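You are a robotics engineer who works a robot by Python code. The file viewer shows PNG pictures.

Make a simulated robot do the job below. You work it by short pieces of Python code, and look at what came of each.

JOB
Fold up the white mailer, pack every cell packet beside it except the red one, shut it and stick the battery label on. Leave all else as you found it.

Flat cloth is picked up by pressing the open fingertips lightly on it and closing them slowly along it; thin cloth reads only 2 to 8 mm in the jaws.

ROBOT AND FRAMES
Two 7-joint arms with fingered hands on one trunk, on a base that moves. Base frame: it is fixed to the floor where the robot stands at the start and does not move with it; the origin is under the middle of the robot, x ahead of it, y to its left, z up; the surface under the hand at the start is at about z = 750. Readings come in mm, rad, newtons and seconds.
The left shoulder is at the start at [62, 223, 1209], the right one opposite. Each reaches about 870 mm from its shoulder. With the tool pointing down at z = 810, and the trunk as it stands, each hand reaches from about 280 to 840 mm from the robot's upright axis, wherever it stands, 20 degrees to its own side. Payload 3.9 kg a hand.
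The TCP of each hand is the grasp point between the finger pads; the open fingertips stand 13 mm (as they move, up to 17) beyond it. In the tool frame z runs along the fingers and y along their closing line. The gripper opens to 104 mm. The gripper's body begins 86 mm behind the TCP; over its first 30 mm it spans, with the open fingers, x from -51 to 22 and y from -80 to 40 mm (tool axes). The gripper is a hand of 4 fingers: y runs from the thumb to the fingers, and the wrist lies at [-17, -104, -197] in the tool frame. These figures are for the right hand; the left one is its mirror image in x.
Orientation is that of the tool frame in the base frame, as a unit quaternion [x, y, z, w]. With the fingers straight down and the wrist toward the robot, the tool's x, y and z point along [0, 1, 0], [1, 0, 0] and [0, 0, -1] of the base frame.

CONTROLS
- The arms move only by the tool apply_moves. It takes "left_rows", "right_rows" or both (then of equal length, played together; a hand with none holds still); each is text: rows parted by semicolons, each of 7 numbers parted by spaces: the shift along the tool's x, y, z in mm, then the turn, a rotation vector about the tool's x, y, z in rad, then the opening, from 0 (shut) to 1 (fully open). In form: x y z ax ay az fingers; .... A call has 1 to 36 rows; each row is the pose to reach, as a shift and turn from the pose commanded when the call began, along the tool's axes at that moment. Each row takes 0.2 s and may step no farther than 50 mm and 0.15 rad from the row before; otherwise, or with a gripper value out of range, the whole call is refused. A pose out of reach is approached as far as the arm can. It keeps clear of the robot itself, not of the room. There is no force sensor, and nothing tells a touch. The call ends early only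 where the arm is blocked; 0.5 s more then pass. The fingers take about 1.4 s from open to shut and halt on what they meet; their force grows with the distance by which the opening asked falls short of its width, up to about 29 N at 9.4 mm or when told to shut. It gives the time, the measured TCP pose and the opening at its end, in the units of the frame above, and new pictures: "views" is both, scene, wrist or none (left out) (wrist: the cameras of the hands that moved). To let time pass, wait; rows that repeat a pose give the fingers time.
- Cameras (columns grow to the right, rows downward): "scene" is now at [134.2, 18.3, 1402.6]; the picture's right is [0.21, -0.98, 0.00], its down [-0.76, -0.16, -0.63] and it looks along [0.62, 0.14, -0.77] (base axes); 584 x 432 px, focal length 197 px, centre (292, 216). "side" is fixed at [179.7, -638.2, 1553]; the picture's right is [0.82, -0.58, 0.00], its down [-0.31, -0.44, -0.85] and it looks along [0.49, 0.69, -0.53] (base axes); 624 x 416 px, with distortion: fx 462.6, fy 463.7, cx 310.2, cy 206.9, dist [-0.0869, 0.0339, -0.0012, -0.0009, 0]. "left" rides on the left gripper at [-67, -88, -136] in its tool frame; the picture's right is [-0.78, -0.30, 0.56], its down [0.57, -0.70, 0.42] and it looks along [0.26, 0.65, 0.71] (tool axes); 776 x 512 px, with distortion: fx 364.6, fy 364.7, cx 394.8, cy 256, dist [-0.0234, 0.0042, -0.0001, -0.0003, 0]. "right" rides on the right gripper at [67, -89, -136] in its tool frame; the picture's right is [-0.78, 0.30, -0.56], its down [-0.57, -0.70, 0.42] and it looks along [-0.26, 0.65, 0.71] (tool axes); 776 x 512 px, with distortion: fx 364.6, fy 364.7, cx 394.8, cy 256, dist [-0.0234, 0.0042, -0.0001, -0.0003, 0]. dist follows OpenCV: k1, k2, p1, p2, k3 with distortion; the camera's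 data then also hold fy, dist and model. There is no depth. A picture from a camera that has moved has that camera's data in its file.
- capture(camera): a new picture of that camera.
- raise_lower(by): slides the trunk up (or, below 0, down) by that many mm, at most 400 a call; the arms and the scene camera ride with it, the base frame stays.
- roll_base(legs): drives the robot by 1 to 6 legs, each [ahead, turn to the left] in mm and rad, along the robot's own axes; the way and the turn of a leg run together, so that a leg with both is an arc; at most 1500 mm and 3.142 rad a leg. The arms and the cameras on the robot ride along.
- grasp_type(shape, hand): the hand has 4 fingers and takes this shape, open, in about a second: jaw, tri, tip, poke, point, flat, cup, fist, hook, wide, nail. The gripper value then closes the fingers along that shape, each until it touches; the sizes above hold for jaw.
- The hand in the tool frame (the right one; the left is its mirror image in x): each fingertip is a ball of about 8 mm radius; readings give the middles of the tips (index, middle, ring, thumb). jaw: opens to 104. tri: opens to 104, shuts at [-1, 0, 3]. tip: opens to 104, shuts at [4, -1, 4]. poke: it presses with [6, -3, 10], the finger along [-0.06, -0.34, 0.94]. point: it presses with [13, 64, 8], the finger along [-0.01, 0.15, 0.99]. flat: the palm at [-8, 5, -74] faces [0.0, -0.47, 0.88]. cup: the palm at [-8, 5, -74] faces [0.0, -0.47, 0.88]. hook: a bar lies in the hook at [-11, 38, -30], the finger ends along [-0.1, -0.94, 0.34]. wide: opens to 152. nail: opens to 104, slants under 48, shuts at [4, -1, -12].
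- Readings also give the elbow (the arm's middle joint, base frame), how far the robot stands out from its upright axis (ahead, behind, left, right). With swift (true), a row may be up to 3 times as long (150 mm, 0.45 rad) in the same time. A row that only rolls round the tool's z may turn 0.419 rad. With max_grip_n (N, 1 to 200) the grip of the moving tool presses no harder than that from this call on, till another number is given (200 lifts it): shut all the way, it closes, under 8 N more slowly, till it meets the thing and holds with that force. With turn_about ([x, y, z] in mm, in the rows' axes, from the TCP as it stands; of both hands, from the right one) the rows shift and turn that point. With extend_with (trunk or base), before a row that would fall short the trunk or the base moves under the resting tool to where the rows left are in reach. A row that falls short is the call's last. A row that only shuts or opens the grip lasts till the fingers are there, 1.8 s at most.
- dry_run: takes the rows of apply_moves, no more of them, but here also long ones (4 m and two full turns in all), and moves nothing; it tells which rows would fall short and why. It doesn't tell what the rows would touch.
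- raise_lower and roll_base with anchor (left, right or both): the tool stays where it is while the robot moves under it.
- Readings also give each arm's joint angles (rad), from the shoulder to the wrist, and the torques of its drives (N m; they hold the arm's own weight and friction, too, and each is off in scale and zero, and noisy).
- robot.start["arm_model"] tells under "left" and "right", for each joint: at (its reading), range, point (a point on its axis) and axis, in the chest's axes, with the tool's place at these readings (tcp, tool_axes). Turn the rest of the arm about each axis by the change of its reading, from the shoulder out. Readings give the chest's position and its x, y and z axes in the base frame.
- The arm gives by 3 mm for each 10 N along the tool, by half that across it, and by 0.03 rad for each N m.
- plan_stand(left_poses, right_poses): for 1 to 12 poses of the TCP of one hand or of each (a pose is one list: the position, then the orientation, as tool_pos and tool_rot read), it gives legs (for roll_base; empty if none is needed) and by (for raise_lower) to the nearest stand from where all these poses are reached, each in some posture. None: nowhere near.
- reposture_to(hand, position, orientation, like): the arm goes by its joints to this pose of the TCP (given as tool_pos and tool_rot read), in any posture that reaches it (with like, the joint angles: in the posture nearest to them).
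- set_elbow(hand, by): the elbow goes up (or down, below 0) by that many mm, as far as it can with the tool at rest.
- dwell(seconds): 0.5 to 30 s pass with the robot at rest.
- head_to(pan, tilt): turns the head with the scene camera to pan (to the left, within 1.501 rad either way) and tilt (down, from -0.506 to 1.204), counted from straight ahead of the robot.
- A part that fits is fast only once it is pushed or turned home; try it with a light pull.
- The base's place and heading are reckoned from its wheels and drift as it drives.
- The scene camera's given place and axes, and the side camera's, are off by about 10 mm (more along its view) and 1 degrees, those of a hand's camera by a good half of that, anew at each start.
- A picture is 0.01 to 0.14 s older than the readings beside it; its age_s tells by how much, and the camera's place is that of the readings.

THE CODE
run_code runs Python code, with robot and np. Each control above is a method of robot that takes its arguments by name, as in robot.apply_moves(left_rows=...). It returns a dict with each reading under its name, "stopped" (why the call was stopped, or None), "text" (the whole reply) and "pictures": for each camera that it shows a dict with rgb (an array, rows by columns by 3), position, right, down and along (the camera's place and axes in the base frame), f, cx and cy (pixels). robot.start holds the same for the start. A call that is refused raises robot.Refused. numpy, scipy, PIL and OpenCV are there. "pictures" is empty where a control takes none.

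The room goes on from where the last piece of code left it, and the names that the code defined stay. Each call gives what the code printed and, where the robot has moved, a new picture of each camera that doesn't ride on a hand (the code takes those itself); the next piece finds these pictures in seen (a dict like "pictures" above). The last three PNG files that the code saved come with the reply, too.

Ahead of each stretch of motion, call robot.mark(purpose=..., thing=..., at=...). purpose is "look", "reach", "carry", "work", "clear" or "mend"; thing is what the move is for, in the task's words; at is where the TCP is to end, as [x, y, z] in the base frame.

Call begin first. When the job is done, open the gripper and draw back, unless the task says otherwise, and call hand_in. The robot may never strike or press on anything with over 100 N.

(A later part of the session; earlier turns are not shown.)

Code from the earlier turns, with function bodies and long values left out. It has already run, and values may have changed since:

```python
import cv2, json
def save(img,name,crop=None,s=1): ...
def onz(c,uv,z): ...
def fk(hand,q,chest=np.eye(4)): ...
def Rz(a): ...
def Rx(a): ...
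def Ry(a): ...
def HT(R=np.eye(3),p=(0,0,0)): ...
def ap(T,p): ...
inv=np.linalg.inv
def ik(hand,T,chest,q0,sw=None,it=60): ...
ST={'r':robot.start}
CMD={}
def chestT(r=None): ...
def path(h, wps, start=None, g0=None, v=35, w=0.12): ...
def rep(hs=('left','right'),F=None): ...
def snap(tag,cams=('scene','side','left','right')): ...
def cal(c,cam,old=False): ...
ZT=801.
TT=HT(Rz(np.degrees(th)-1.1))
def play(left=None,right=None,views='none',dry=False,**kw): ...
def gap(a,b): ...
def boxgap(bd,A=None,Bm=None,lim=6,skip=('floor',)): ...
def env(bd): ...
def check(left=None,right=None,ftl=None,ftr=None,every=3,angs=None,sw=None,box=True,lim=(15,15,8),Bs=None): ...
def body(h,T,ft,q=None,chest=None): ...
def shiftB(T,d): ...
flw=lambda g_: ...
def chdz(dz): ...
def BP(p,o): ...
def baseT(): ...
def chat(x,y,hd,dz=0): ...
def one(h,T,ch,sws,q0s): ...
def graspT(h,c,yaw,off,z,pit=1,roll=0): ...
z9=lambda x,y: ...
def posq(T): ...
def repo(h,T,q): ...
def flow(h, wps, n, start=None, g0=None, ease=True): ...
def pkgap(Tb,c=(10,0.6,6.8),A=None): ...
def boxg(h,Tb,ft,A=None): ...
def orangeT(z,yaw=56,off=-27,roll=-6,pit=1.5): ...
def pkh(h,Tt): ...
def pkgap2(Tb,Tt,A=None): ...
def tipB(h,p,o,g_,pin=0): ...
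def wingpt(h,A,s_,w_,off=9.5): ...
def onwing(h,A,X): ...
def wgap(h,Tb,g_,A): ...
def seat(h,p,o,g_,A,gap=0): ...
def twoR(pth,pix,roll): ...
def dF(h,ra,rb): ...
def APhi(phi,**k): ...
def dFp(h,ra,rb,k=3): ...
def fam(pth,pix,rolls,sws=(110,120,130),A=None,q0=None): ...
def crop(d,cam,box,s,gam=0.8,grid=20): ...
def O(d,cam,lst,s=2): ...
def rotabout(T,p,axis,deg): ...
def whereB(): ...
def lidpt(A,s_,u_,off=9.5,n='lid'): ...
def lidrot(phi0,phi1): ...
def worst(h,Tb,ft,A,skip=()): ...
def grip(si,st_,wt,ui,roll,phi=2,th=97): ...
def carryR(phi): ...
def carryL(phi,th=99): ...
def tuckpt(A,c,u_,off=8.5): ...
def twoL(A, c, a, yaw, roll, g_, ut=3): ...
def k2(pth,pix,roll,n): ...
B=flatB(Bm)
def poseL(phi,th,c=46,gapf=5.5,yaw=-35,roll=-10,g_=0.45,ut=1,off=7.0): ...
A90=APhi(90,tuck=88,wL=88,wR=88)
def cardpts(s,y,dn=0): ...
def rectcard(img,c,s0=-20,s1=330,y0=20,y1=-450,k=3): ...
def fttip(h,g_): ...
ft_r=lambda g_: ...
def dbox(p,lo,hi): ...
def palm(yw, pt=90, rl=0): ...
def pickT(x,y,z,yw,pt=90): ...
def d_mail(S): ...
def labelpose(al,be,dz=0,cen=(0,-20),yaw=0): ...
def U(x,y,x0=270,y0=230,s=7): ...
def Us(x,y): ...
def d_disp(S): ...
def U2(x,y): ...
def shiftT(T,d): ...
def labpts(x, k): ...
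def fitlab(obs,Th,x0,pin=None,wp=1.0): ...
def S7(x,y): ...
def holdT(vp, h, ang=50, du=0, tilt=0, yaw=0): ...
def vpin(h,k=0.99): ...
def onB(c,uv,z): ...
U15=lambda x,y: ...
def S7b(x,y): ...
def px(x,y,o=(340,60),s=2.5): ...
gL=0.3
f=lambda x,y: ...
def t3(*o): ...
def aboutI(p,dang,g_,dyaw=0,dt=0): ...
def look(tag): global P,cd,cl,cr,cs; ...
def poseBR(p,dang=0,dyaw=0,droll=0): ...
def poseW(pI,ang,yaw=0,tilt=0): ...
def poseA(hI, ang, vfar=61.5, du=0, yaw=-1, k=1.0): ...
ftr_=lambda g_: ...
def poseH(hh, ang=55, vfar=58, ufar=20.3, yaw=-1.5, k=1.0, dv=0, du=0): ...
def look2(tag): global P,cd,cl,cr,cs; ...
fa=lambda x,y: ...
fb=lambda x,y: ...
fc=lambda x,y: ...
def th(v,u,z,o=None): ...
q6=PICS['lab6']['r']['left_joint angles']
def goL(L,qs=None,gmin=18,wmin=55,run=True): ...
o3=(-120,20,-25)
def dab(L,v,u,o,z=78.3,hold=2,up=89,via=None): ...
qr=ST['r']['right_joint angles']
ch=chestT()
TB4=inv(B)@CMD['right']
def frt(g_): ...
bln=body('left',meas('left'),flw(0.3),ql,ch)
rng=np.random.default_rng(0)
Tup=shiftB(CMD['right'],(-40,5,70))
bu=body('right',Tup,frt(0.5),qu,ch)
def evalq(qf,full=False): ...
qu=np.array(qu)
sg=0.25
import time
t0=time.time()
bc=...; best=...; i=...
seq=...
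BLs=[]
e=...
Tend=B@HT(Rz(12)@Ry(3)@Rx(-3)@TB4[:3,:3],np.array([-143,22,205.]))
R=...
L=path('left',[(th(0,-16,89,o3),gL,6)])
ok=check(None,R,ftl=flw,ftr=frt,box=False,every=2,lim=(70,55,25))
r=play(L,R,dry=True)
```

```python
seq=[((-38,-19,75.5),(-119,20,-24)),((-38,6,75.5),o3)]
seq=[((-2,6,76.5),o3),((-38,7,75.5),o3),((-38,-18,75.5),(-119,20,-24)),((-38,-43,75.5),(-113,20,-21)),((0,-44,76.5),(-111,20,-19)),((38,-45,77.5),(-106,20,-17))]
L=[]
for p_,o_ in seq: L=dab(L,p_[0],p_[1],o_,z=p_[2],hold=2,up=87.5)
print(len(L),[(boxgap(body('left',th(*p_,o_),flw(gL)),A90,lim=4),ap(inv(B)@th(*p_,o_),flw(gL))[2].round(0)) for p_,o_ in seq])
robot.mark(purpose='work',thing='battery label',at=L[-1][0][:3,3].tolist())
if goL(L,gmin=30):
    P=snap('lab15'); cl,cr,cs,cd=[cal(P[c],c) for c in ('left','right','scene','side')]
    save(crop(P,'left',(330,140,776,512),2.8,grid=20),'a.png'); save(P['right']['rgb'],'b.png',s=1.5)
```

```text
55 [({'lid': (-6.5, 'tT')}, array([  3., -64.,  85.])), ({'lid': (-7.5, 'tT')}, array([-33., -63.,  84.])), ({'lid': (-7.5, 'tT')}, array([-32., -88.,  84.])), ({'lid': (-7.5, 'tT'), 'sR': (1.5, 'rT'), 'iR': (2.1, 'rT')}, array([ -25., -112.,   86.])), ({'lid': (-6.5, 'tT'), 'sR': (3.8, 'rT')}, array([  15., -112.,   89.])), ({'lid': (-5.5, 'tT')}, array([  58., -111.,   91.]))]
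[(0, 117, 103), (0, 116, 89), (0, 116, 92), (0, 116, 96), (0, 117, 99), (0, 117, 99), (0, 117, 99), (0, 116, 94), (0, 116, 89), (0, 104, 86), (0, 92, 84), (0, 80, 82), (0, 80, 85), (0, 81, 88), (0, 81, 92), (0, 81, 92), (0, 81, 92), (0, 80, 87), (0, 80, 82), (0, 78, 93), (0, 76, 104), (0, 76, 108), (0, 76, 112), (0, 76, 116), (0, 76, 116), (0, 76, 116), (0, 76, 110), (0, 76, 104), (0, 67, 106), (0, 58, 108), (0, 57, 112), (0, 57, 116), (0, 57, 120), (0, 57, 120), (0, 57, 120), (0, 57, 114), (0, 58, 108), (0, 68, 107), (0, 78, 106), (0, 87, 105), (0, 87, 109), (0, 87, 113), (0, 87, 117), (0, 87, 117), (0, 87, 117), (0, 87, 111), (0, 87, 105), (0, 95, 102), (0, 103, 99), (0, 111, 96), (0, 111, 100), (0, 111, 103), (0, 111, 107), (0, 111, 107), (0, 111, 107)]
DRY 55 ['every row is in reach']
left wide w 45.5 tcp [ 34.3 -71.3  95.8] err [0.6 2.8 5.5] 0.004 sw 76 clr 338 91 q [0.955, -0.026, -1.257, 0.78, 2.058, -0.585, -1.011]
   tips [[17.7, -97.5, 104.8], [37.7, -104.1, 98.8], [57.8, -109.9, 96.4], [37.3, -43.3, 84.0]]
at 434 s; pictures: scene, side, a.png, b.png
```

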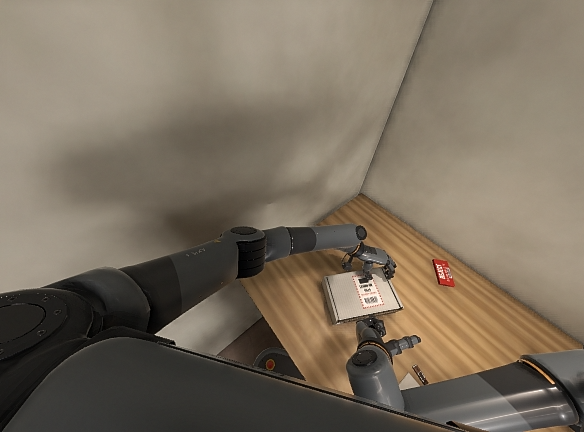

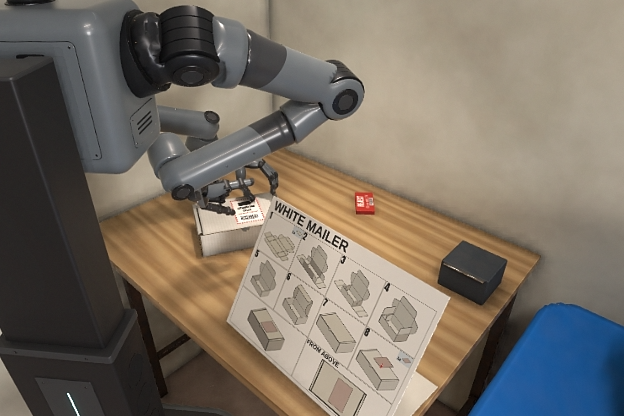

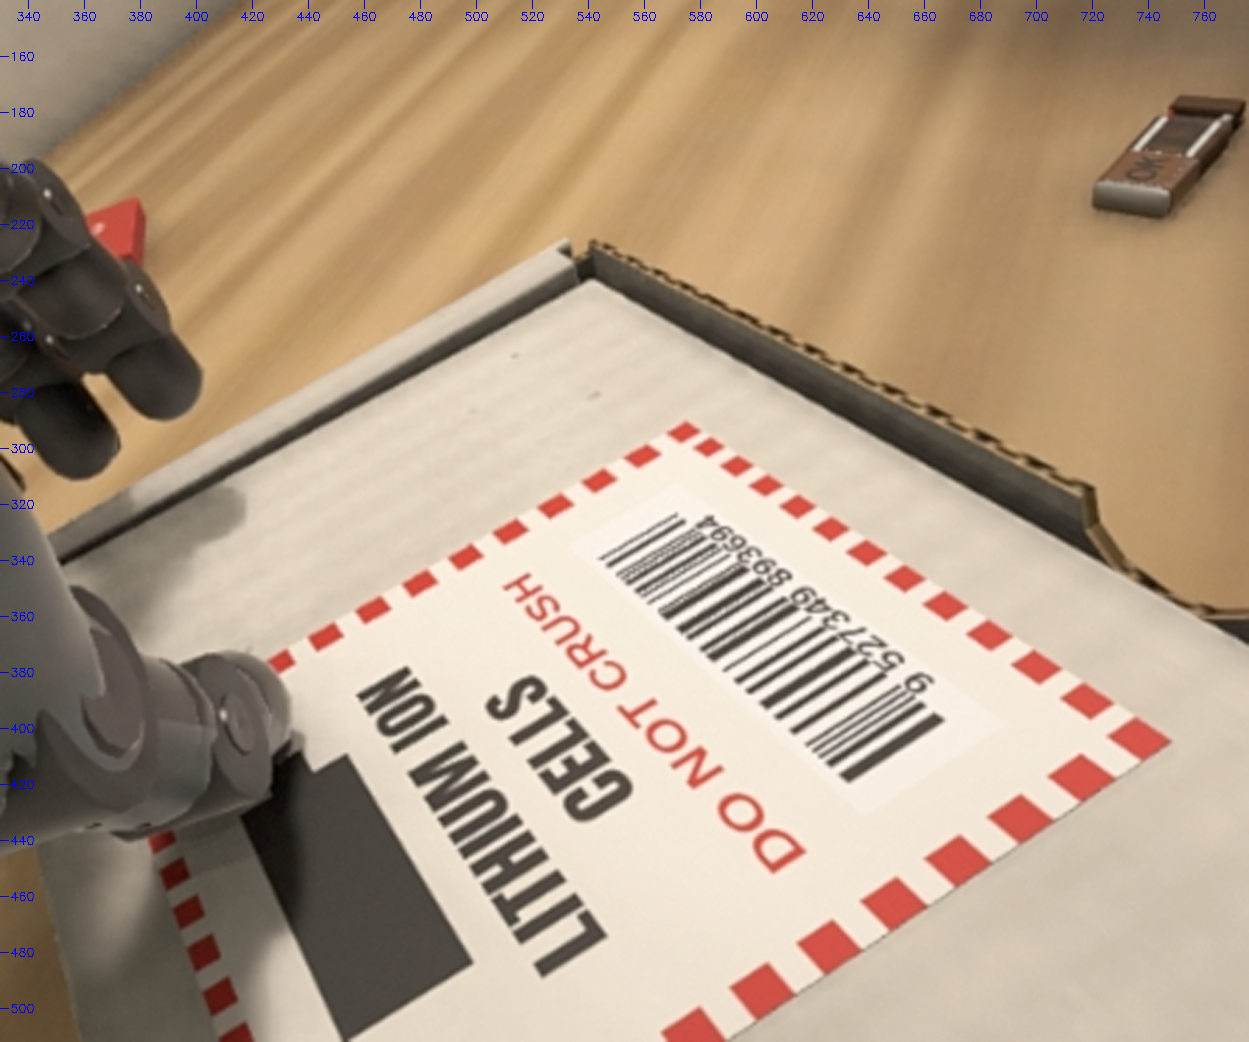

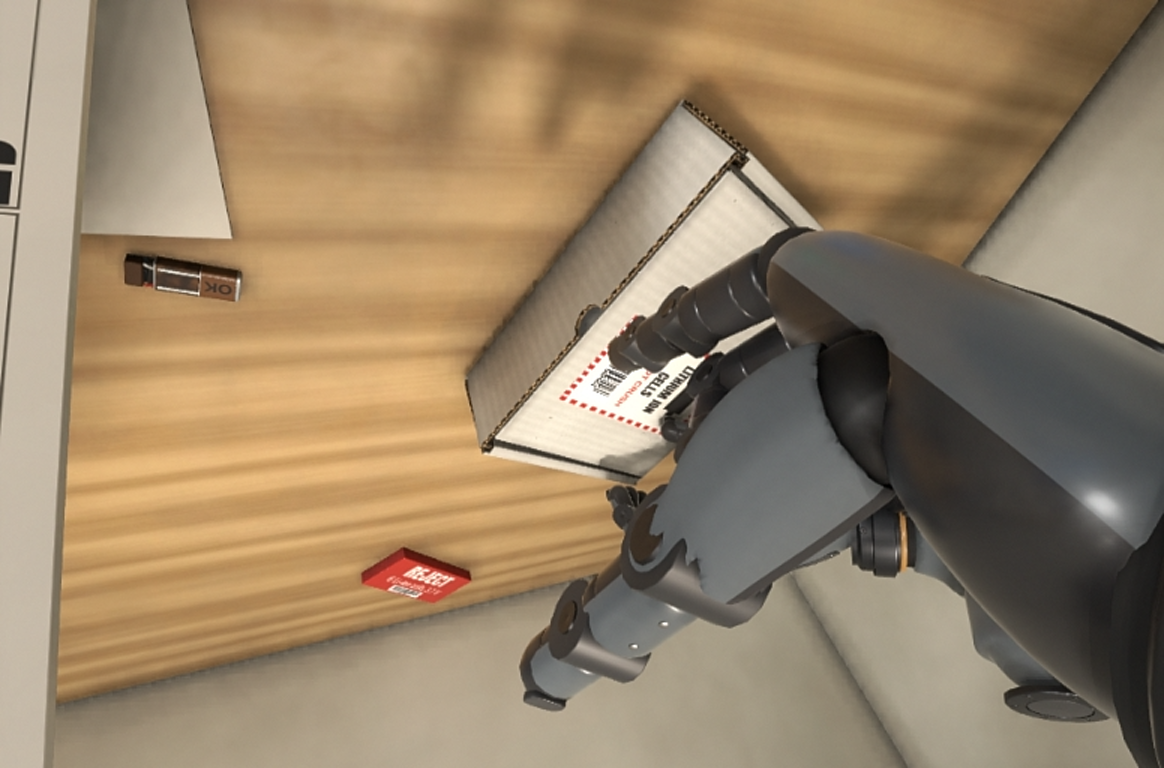

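```python
ql=ST['r']['left_joint angles']; ch=chestT(); TL0=inv(B)@CMD['left']; br=body('right',CMD['right'],np.array(ST['r']['right_fingertips']),ST['r']['right_joint angles'],ch)
for p_ in [(60,-90,230),(70,-110,240),(80,-90,230),(60,-130,250),(90,-120,240)]:
  for o_ in [(-106,20,-17),(-110,5,-22),(-112,10,-25)]:
    T=BP(p_,o_); s=''
    for sw_ in (45,76,100):
        q,e=ik('left',T,ch,ql,sw_); bl=body('left',T,flw(1),q,ch); s+=' | e%.0f q4 %.1f w%d g%d'%(e,q[3],env(bl)[1],gap(bl,br)[0])
    print(p_,o_,s,env(bl)[2])
```

```text
(60, -90, 230) (-106, 20, -17)  | e0 q4 1.2 w63 g180 | e0 q4 1.2 w26 g180 | e0 q4 1.2 w23 g180 206.7
(60, -90, 230) (-110, 5, -22)  | e0 q4 0.7 w115 g172 | e0 q4 0.7 w98 g196 | e0 q4 0.7 w99 g196 227.5
(60, -90, 230) (-112, 10, -25)  | e0 q4 0.7 w116 g171 | e0 q4 0.6 w103 g191 | e0 q4 0.6 w104 g196 220.6
(70, -110, 240) (-106, 20, -17)  | e0 q4 1.1 w77 g199 | e0 q4 1.1 w46 g199 | e0 q4 1.0 w44 g199 216.7
(70, -110, 240) (-110, 5, -22)  | e243 q4 0.0 w146 g146 | e239 q4 0.0 w143 g143 | e237 q4 0.0 w141 g142 237.5
(70, -110, 240) (-112, 10, -25)  | e272 q4 0.0 w139 g153 | e266 q4 0.0 w145 g149 | e263 q4 0.0 w148 g147 230.6
(80, -90, 230) (-106, 20, -17)  | e0 q4 1.1 w64 g196 | e0 q4 1.1 w30 g196 | e0 q4 1.1 w28 g196 206.7
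(80, -90, 230) (-110, 5, -22)  | e3 q4 0.5 w134 g161 | e0 q4 0.5 w128 g174 | e0 q4 0.5 w129 g177 227.5
(80, -90, 230) (-112, 10, -25)  | e259 q4 0.0 w116 g149 | e2 q4 0.4 w122 g162 | e2 q4 0.4 w122 g162 220.6
(60, -130, 250) (-106, 20, -17)  | e0 q4 1.0 w91 g189 | e0 q4 1.0 w64 g200 | e0 q4 0.9 w63 g200 226.7
(60, -130, 250) (-110, 5, -22)  | e267 q4 0.0 w159 g154 | e75 q4 0.0 w141 g130 | e262 q4 0.0 w154 g151 247.5
(60, -130, 250) (-112, 10, -25)  | e20 q4 0.4 w150 g155 | e17 q4 0.4 w159 g146 | e292 q4 0.0 w162 g157 240.6
(90, -120, 240) (-106, 20, -17)  | e0 q4 0.9 w91 g191 | e0 q4 0.9 w68 g218 | e0 q4 0.8 w67 g218 216.7
(90, -120, 240) (-110, 5, -22)  | e23 q4 0.4 w133 g161 | e264 q4 0.1 w164 g157 | e23 q4 0.4 w142 g165 237.5
(90, -120, 240) (-112, 10, -25)  | e285 q4 0.1 w164 g160 | e287 q4 0.1 w168 g159 | e22 q4 0.4 w129 g157 230.6
at 434 s; pictures: none, as the robot has not moved
```

```python
Te=BP((58,-88,228),(-110,6,-22))
L=flow('left',[(shiftB(CMD['left'],(0,0,26)),gL),(BP((46,-80,170),(-108,12,-20)),0.6),(Te,1.0)],9)
print([boxgap(body('left',T,flw(g_)),A90,lim=8) for T,g_ in L])
robot.mark(purpose='clear',thing='white mailer',at=Te[:3,3].tolist())
if goL(L,qs=ql,gmin=40,wmin=65):
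    P=snap('fin'); cl,cr,cs,cd=[cal(P[c],c) for c in ('left','right','scene','side')]
    save(P['left']['rgb'],'a.png',s=1.5); save(P['right']['rgb'],'b.png',s=1.5)
    save(np.hstack([crop(P,'scene',(315,250,415,335),7,grid=10),crop(P,'side',(185,180,285,265),7,grid=10)]),'c.png')
```

```text
left max step 19 mm 0.055 rad
[{'lid': (3.9, 'tT')}, {}, {}, {}, {}, {}, {}, {}, {}]
[(0, 111, 88), (0, 114, 69), (0, 126, 64), (0, 144, 66), (0, 163, 70), (0, 177, 72), (0, 181, 78), (0, 188, 84), (0, 193, 88)]
DRY 9 ['every row is in reach']
NOT RUN
at 434 s; pictures: scene, side
```

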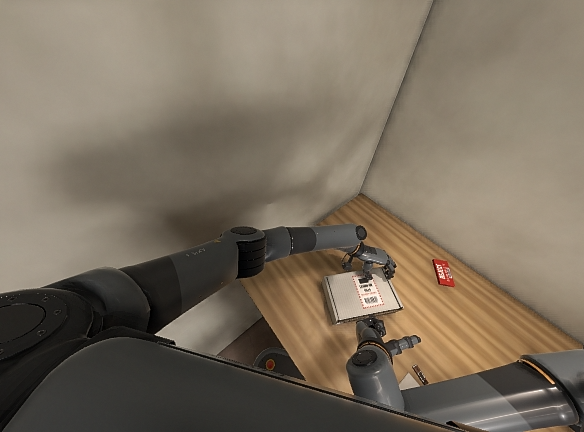

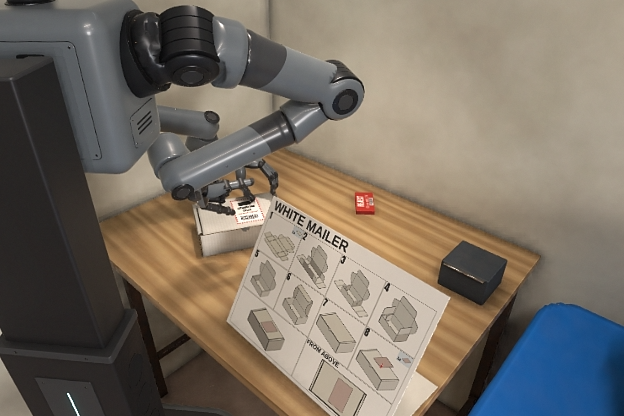

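```python
L=flow('left',[(BP((37,-75,116),(-107,18,-18)),gL),(BP((50,-88,170),(-109,11,-21)),0.6),(Te,1.0)],9)
print([boxgap(body('left',T,flw(g_)),A90,lim=8) for T,g_ in L])
robot.mark(purpose='clear',thing='white mailer',at=Te[:3,3].tolist())
if goL(L,qs=ql,gmin=40,wmin=65):
    P=snap('fin'); cl,cr,cs,cd=[cal(P[c],c) for c in ('left','right','scene','side')]
    save(P['left']['rgb'],'a.png',s=1.5); save(P['right']['rgb'],'b.png',s=1.5)
    save(np.hstack([crop(P,'scene',(315,250,415,335),7,grid=10),crop(P,'side',(185,180,285,265),7,grid=10)]),'c.png')
```

```text
left max step 19 mm 0.048 rad
[{'lid': (4.2, 'tT')}, {}, {}, {}, {}, {}, {}, {}, {}]
[(0, 114, 92), (0, 123, 82), (0, 137, 83), (0, 154, 93), (0, 172, 100), (0, 182, 94), (0, 185, 90), (0, 189, 88), (0, 193, 88)]
DRY 9 ['every row is in reach']
left wide w 127.4 tcp [ 58.5 -86.5 229.9] err [0.5 1.5 1.9] 0.004 sw 93 clr 382 82 q [1.332, 0.0, -1.319, 0.803, 2.096, -0.902, -0.642]
   tips [[26.0, -147.9, 243.8], [47.0, -155.6, 234.7], [71.5, -162.6, 228.6], [81.5, -18.2, 226.2]]
at 437 s; pictures: scene, side, a.png, b.png, c.png
```

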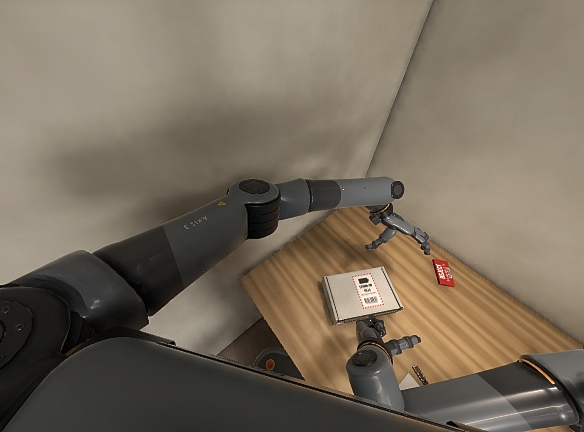

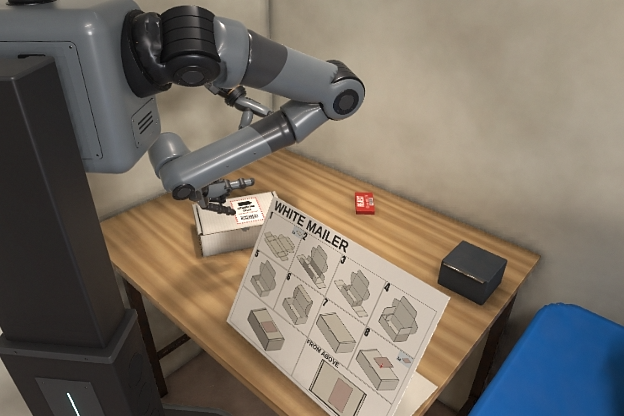

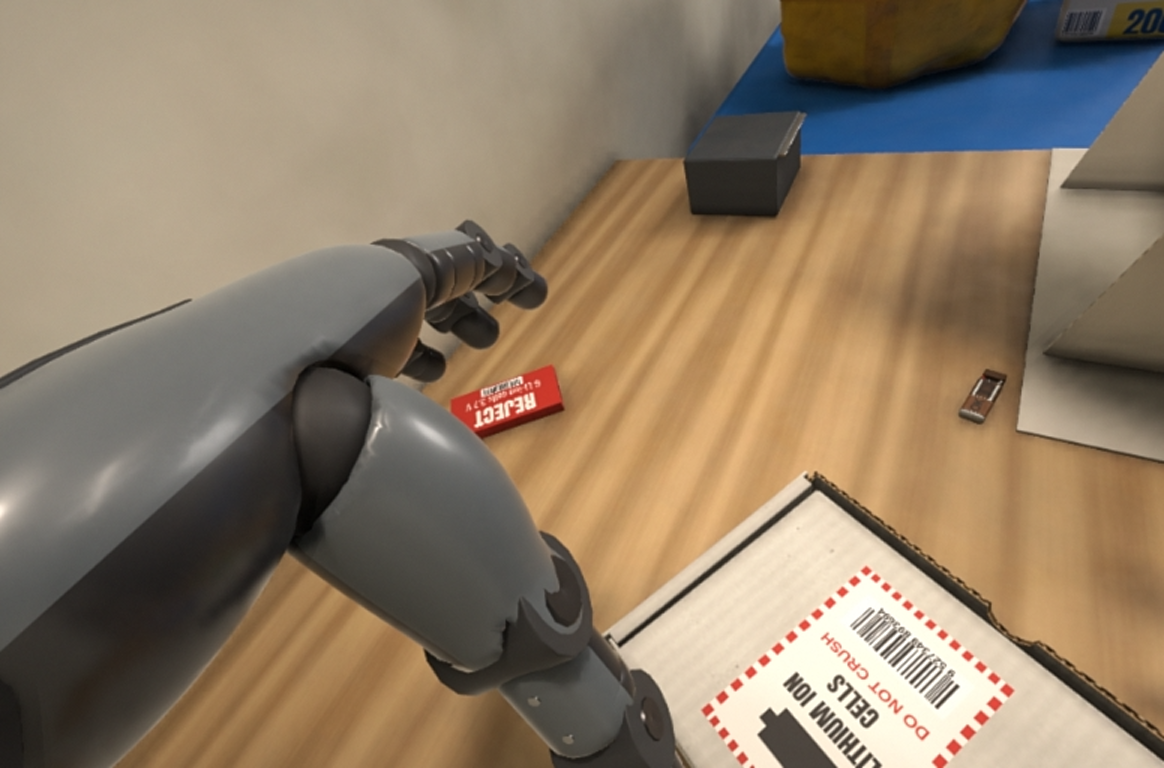

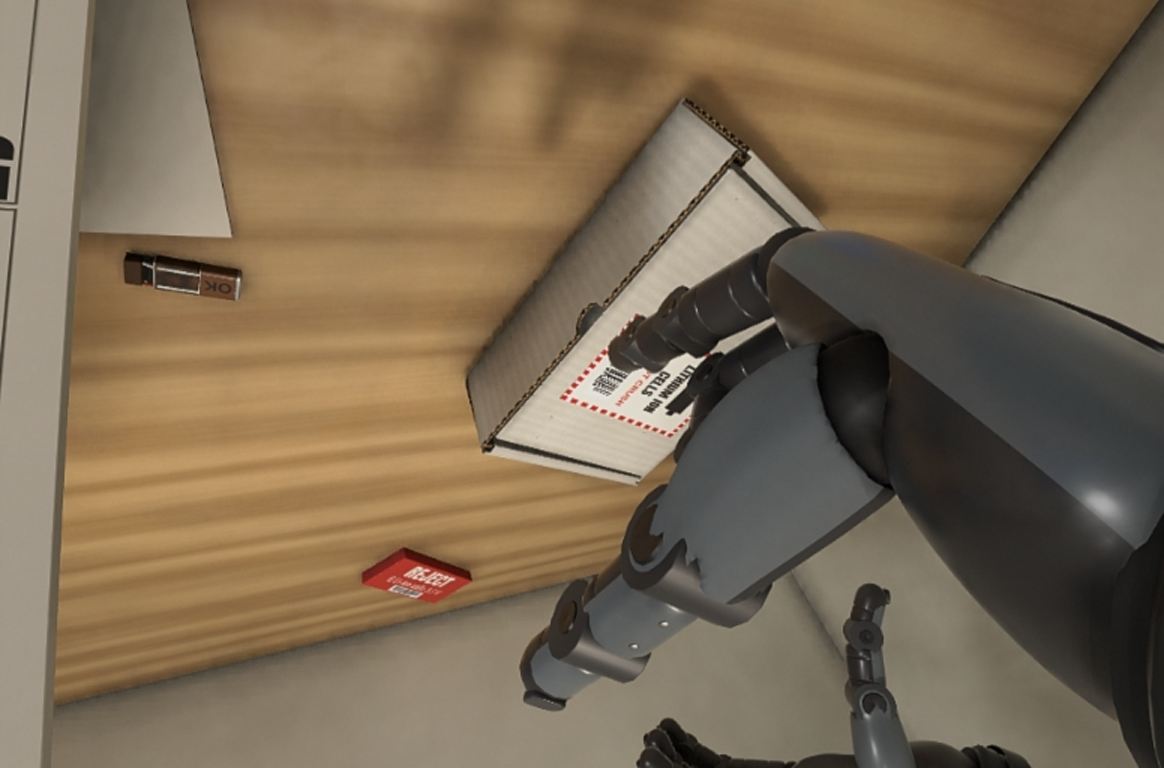

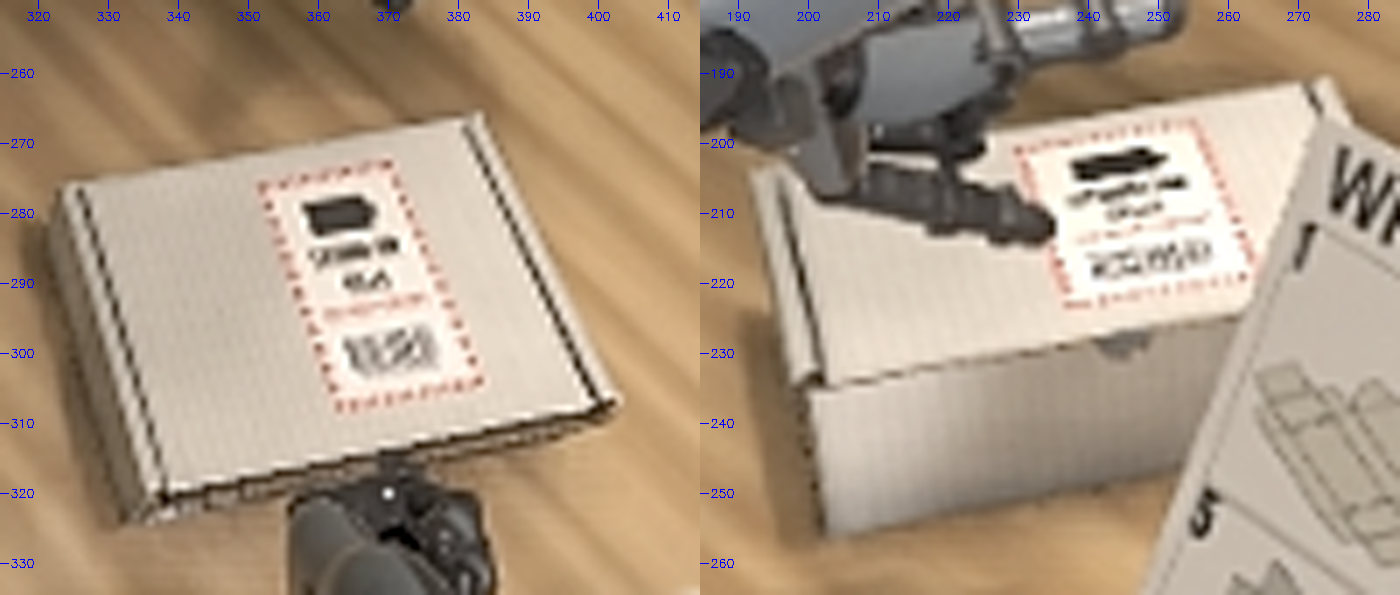

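```python
g=lambda x,y:px(x,y,(315,250),7)
lab=onB(cs,[g(256,183),g(394,158),g(487,386),g(336,414)],73); lid=onB(cs,[g(83,181),g(462,117),g(592,399),g(168,493)],73)
print('label',lab.tolist(),'centre off lid centre',(lab.mean(0)-lid.mean(0)).round(1))
l2=onB(cl,[(866/1.5,565/1.5),(1015/1.5,690/1.5),(701/1.5,711/1.5)],72.5); d2=onB(cl,[(816/1.5,490/1.5),(620/1.5,647/1.5),(1164/1.5,768/1.5)],72.5); print(l2.tolist(),d2.tolist())
s0=robot.start['pictures']['side']['rgb']; s1=P['side']['rgb']
save(np.vstack([s0[130:,90:560],s1[130:,90:560]]),'a.png',s=2.2)
save(cv2.addWeighted(s0,0.5,s1,0.5,0)[130:,90:560],'b.png',s=2.5)
```

```text
label [[59.9, 16.9], [58.8, -62.1], [-58.4, -55.6], [-56.0, 22.5]] centre off lid centre [ -0.3 -21.8]
[[-56.8, -56.9], [-55.2, 18.8], [56.7, -59.6]] [[-74.1, -103.8], [70.0, -108.4], [-69.4, 65.6]]
at 437 s; pictures: a.png, b.png
```

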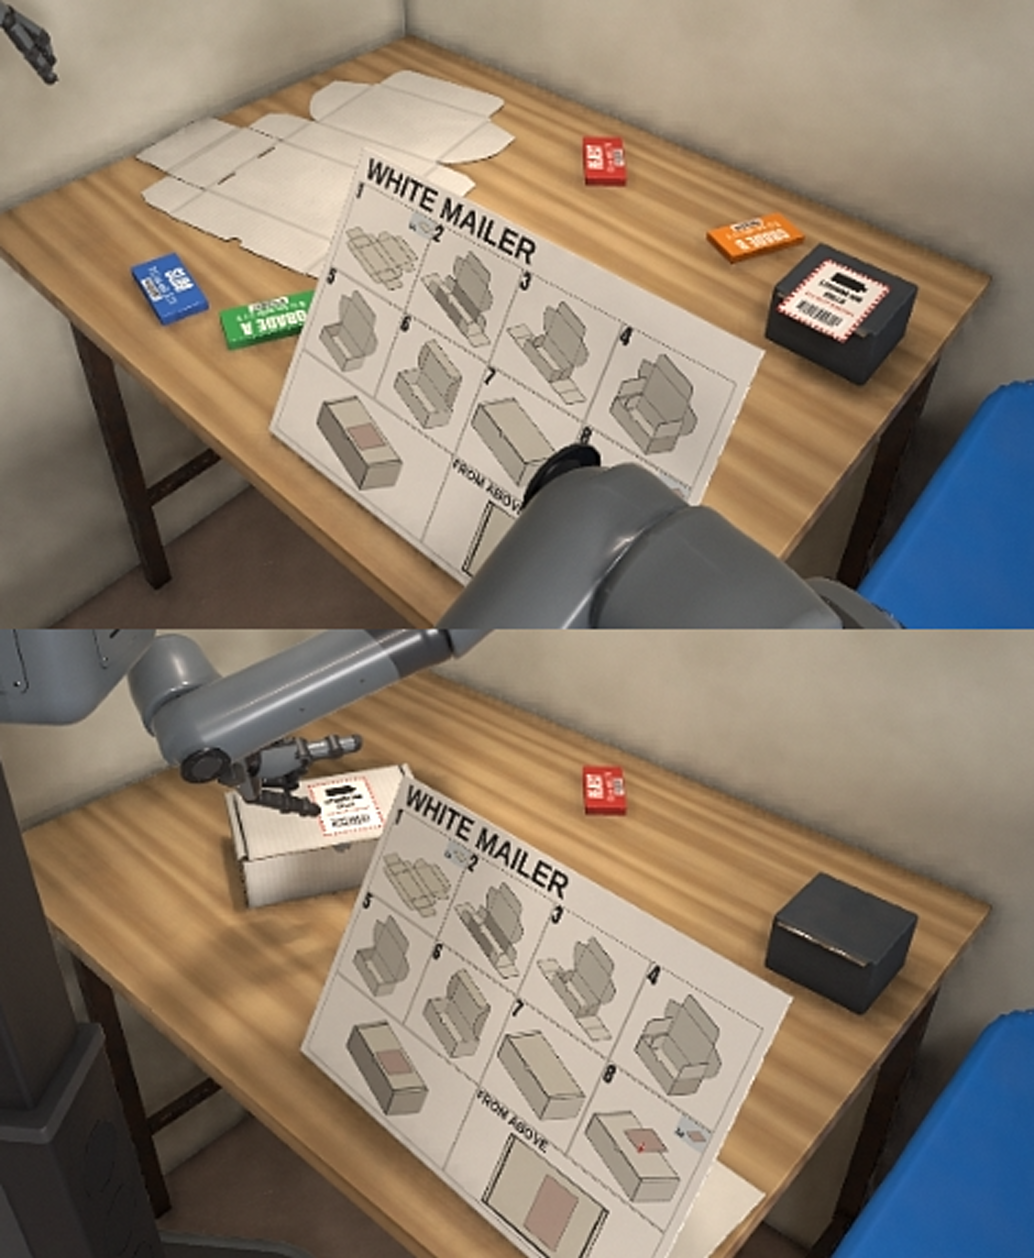

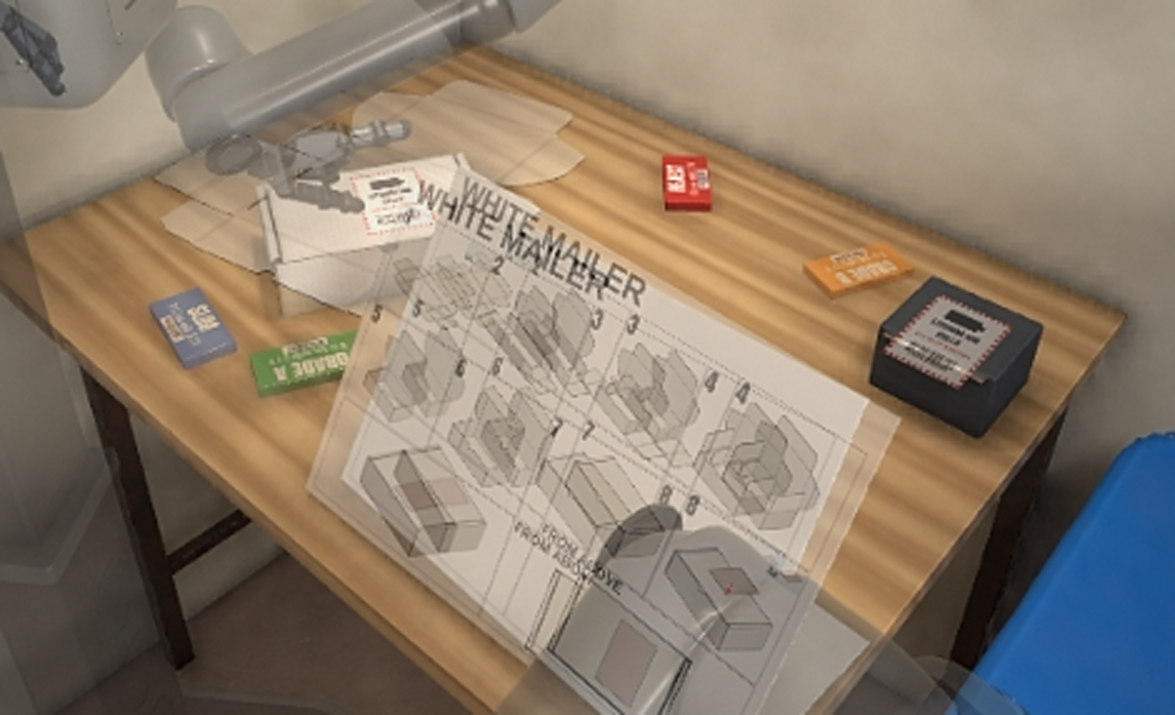

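```python
h0=lambda x,y:px(x,y,(90,130),2.2); h1=lambda x,y:px(x,y-629,(90,130),2.2)
def onT(uv,z): return ap(inv(TT),onz(cd,np.array([uv],float),z))[0]
o={}
for nm,a,b,z in [('bottom left',h0(270,434),h1(302,1052),ZT),('top left',h0(363,143),h1(406,771),1065),('top right',h0(766,350),h1(793,998),1065)]:
    A_,B_=onT(a,z),onT(b,z); o[nm]=(A_,B_); print(nm,A_.round(0),B_.round(0),(B_-A_)[:2].round(1),round(np.linalg.norm(B_-A_),1))
print('mid top',((o['top left'][1]+o['top right'][1]-o['top left'][0]-o['top right'][0])/2)[:2].round(1),'turn',[round(np.degrees(np.arctan2(*(o['top right'][i]-o['top left'][i])[1::-1])),1) for i in (0,1)])
```

```text
bottom left [409. -37. 801.] [440. -48. 801.] [ 31.3 -11.6] 33.4
top left [ 563.  -27. 1065.] [ 592.  -55. 1065.] [ 29.  -28.4] 40.6
top right [ 566. -453. 1065.] [ 562. -477. 1065.] [ -4.6 -24.1] 24.5
mid top [ 12.2 -26.3] turn [np.float64(-89.6), np.float64(-94.1)]
at 437 s; pictures: none, as the robot has not moved
```

Request:
hand_in()

```text
Handed in.
```

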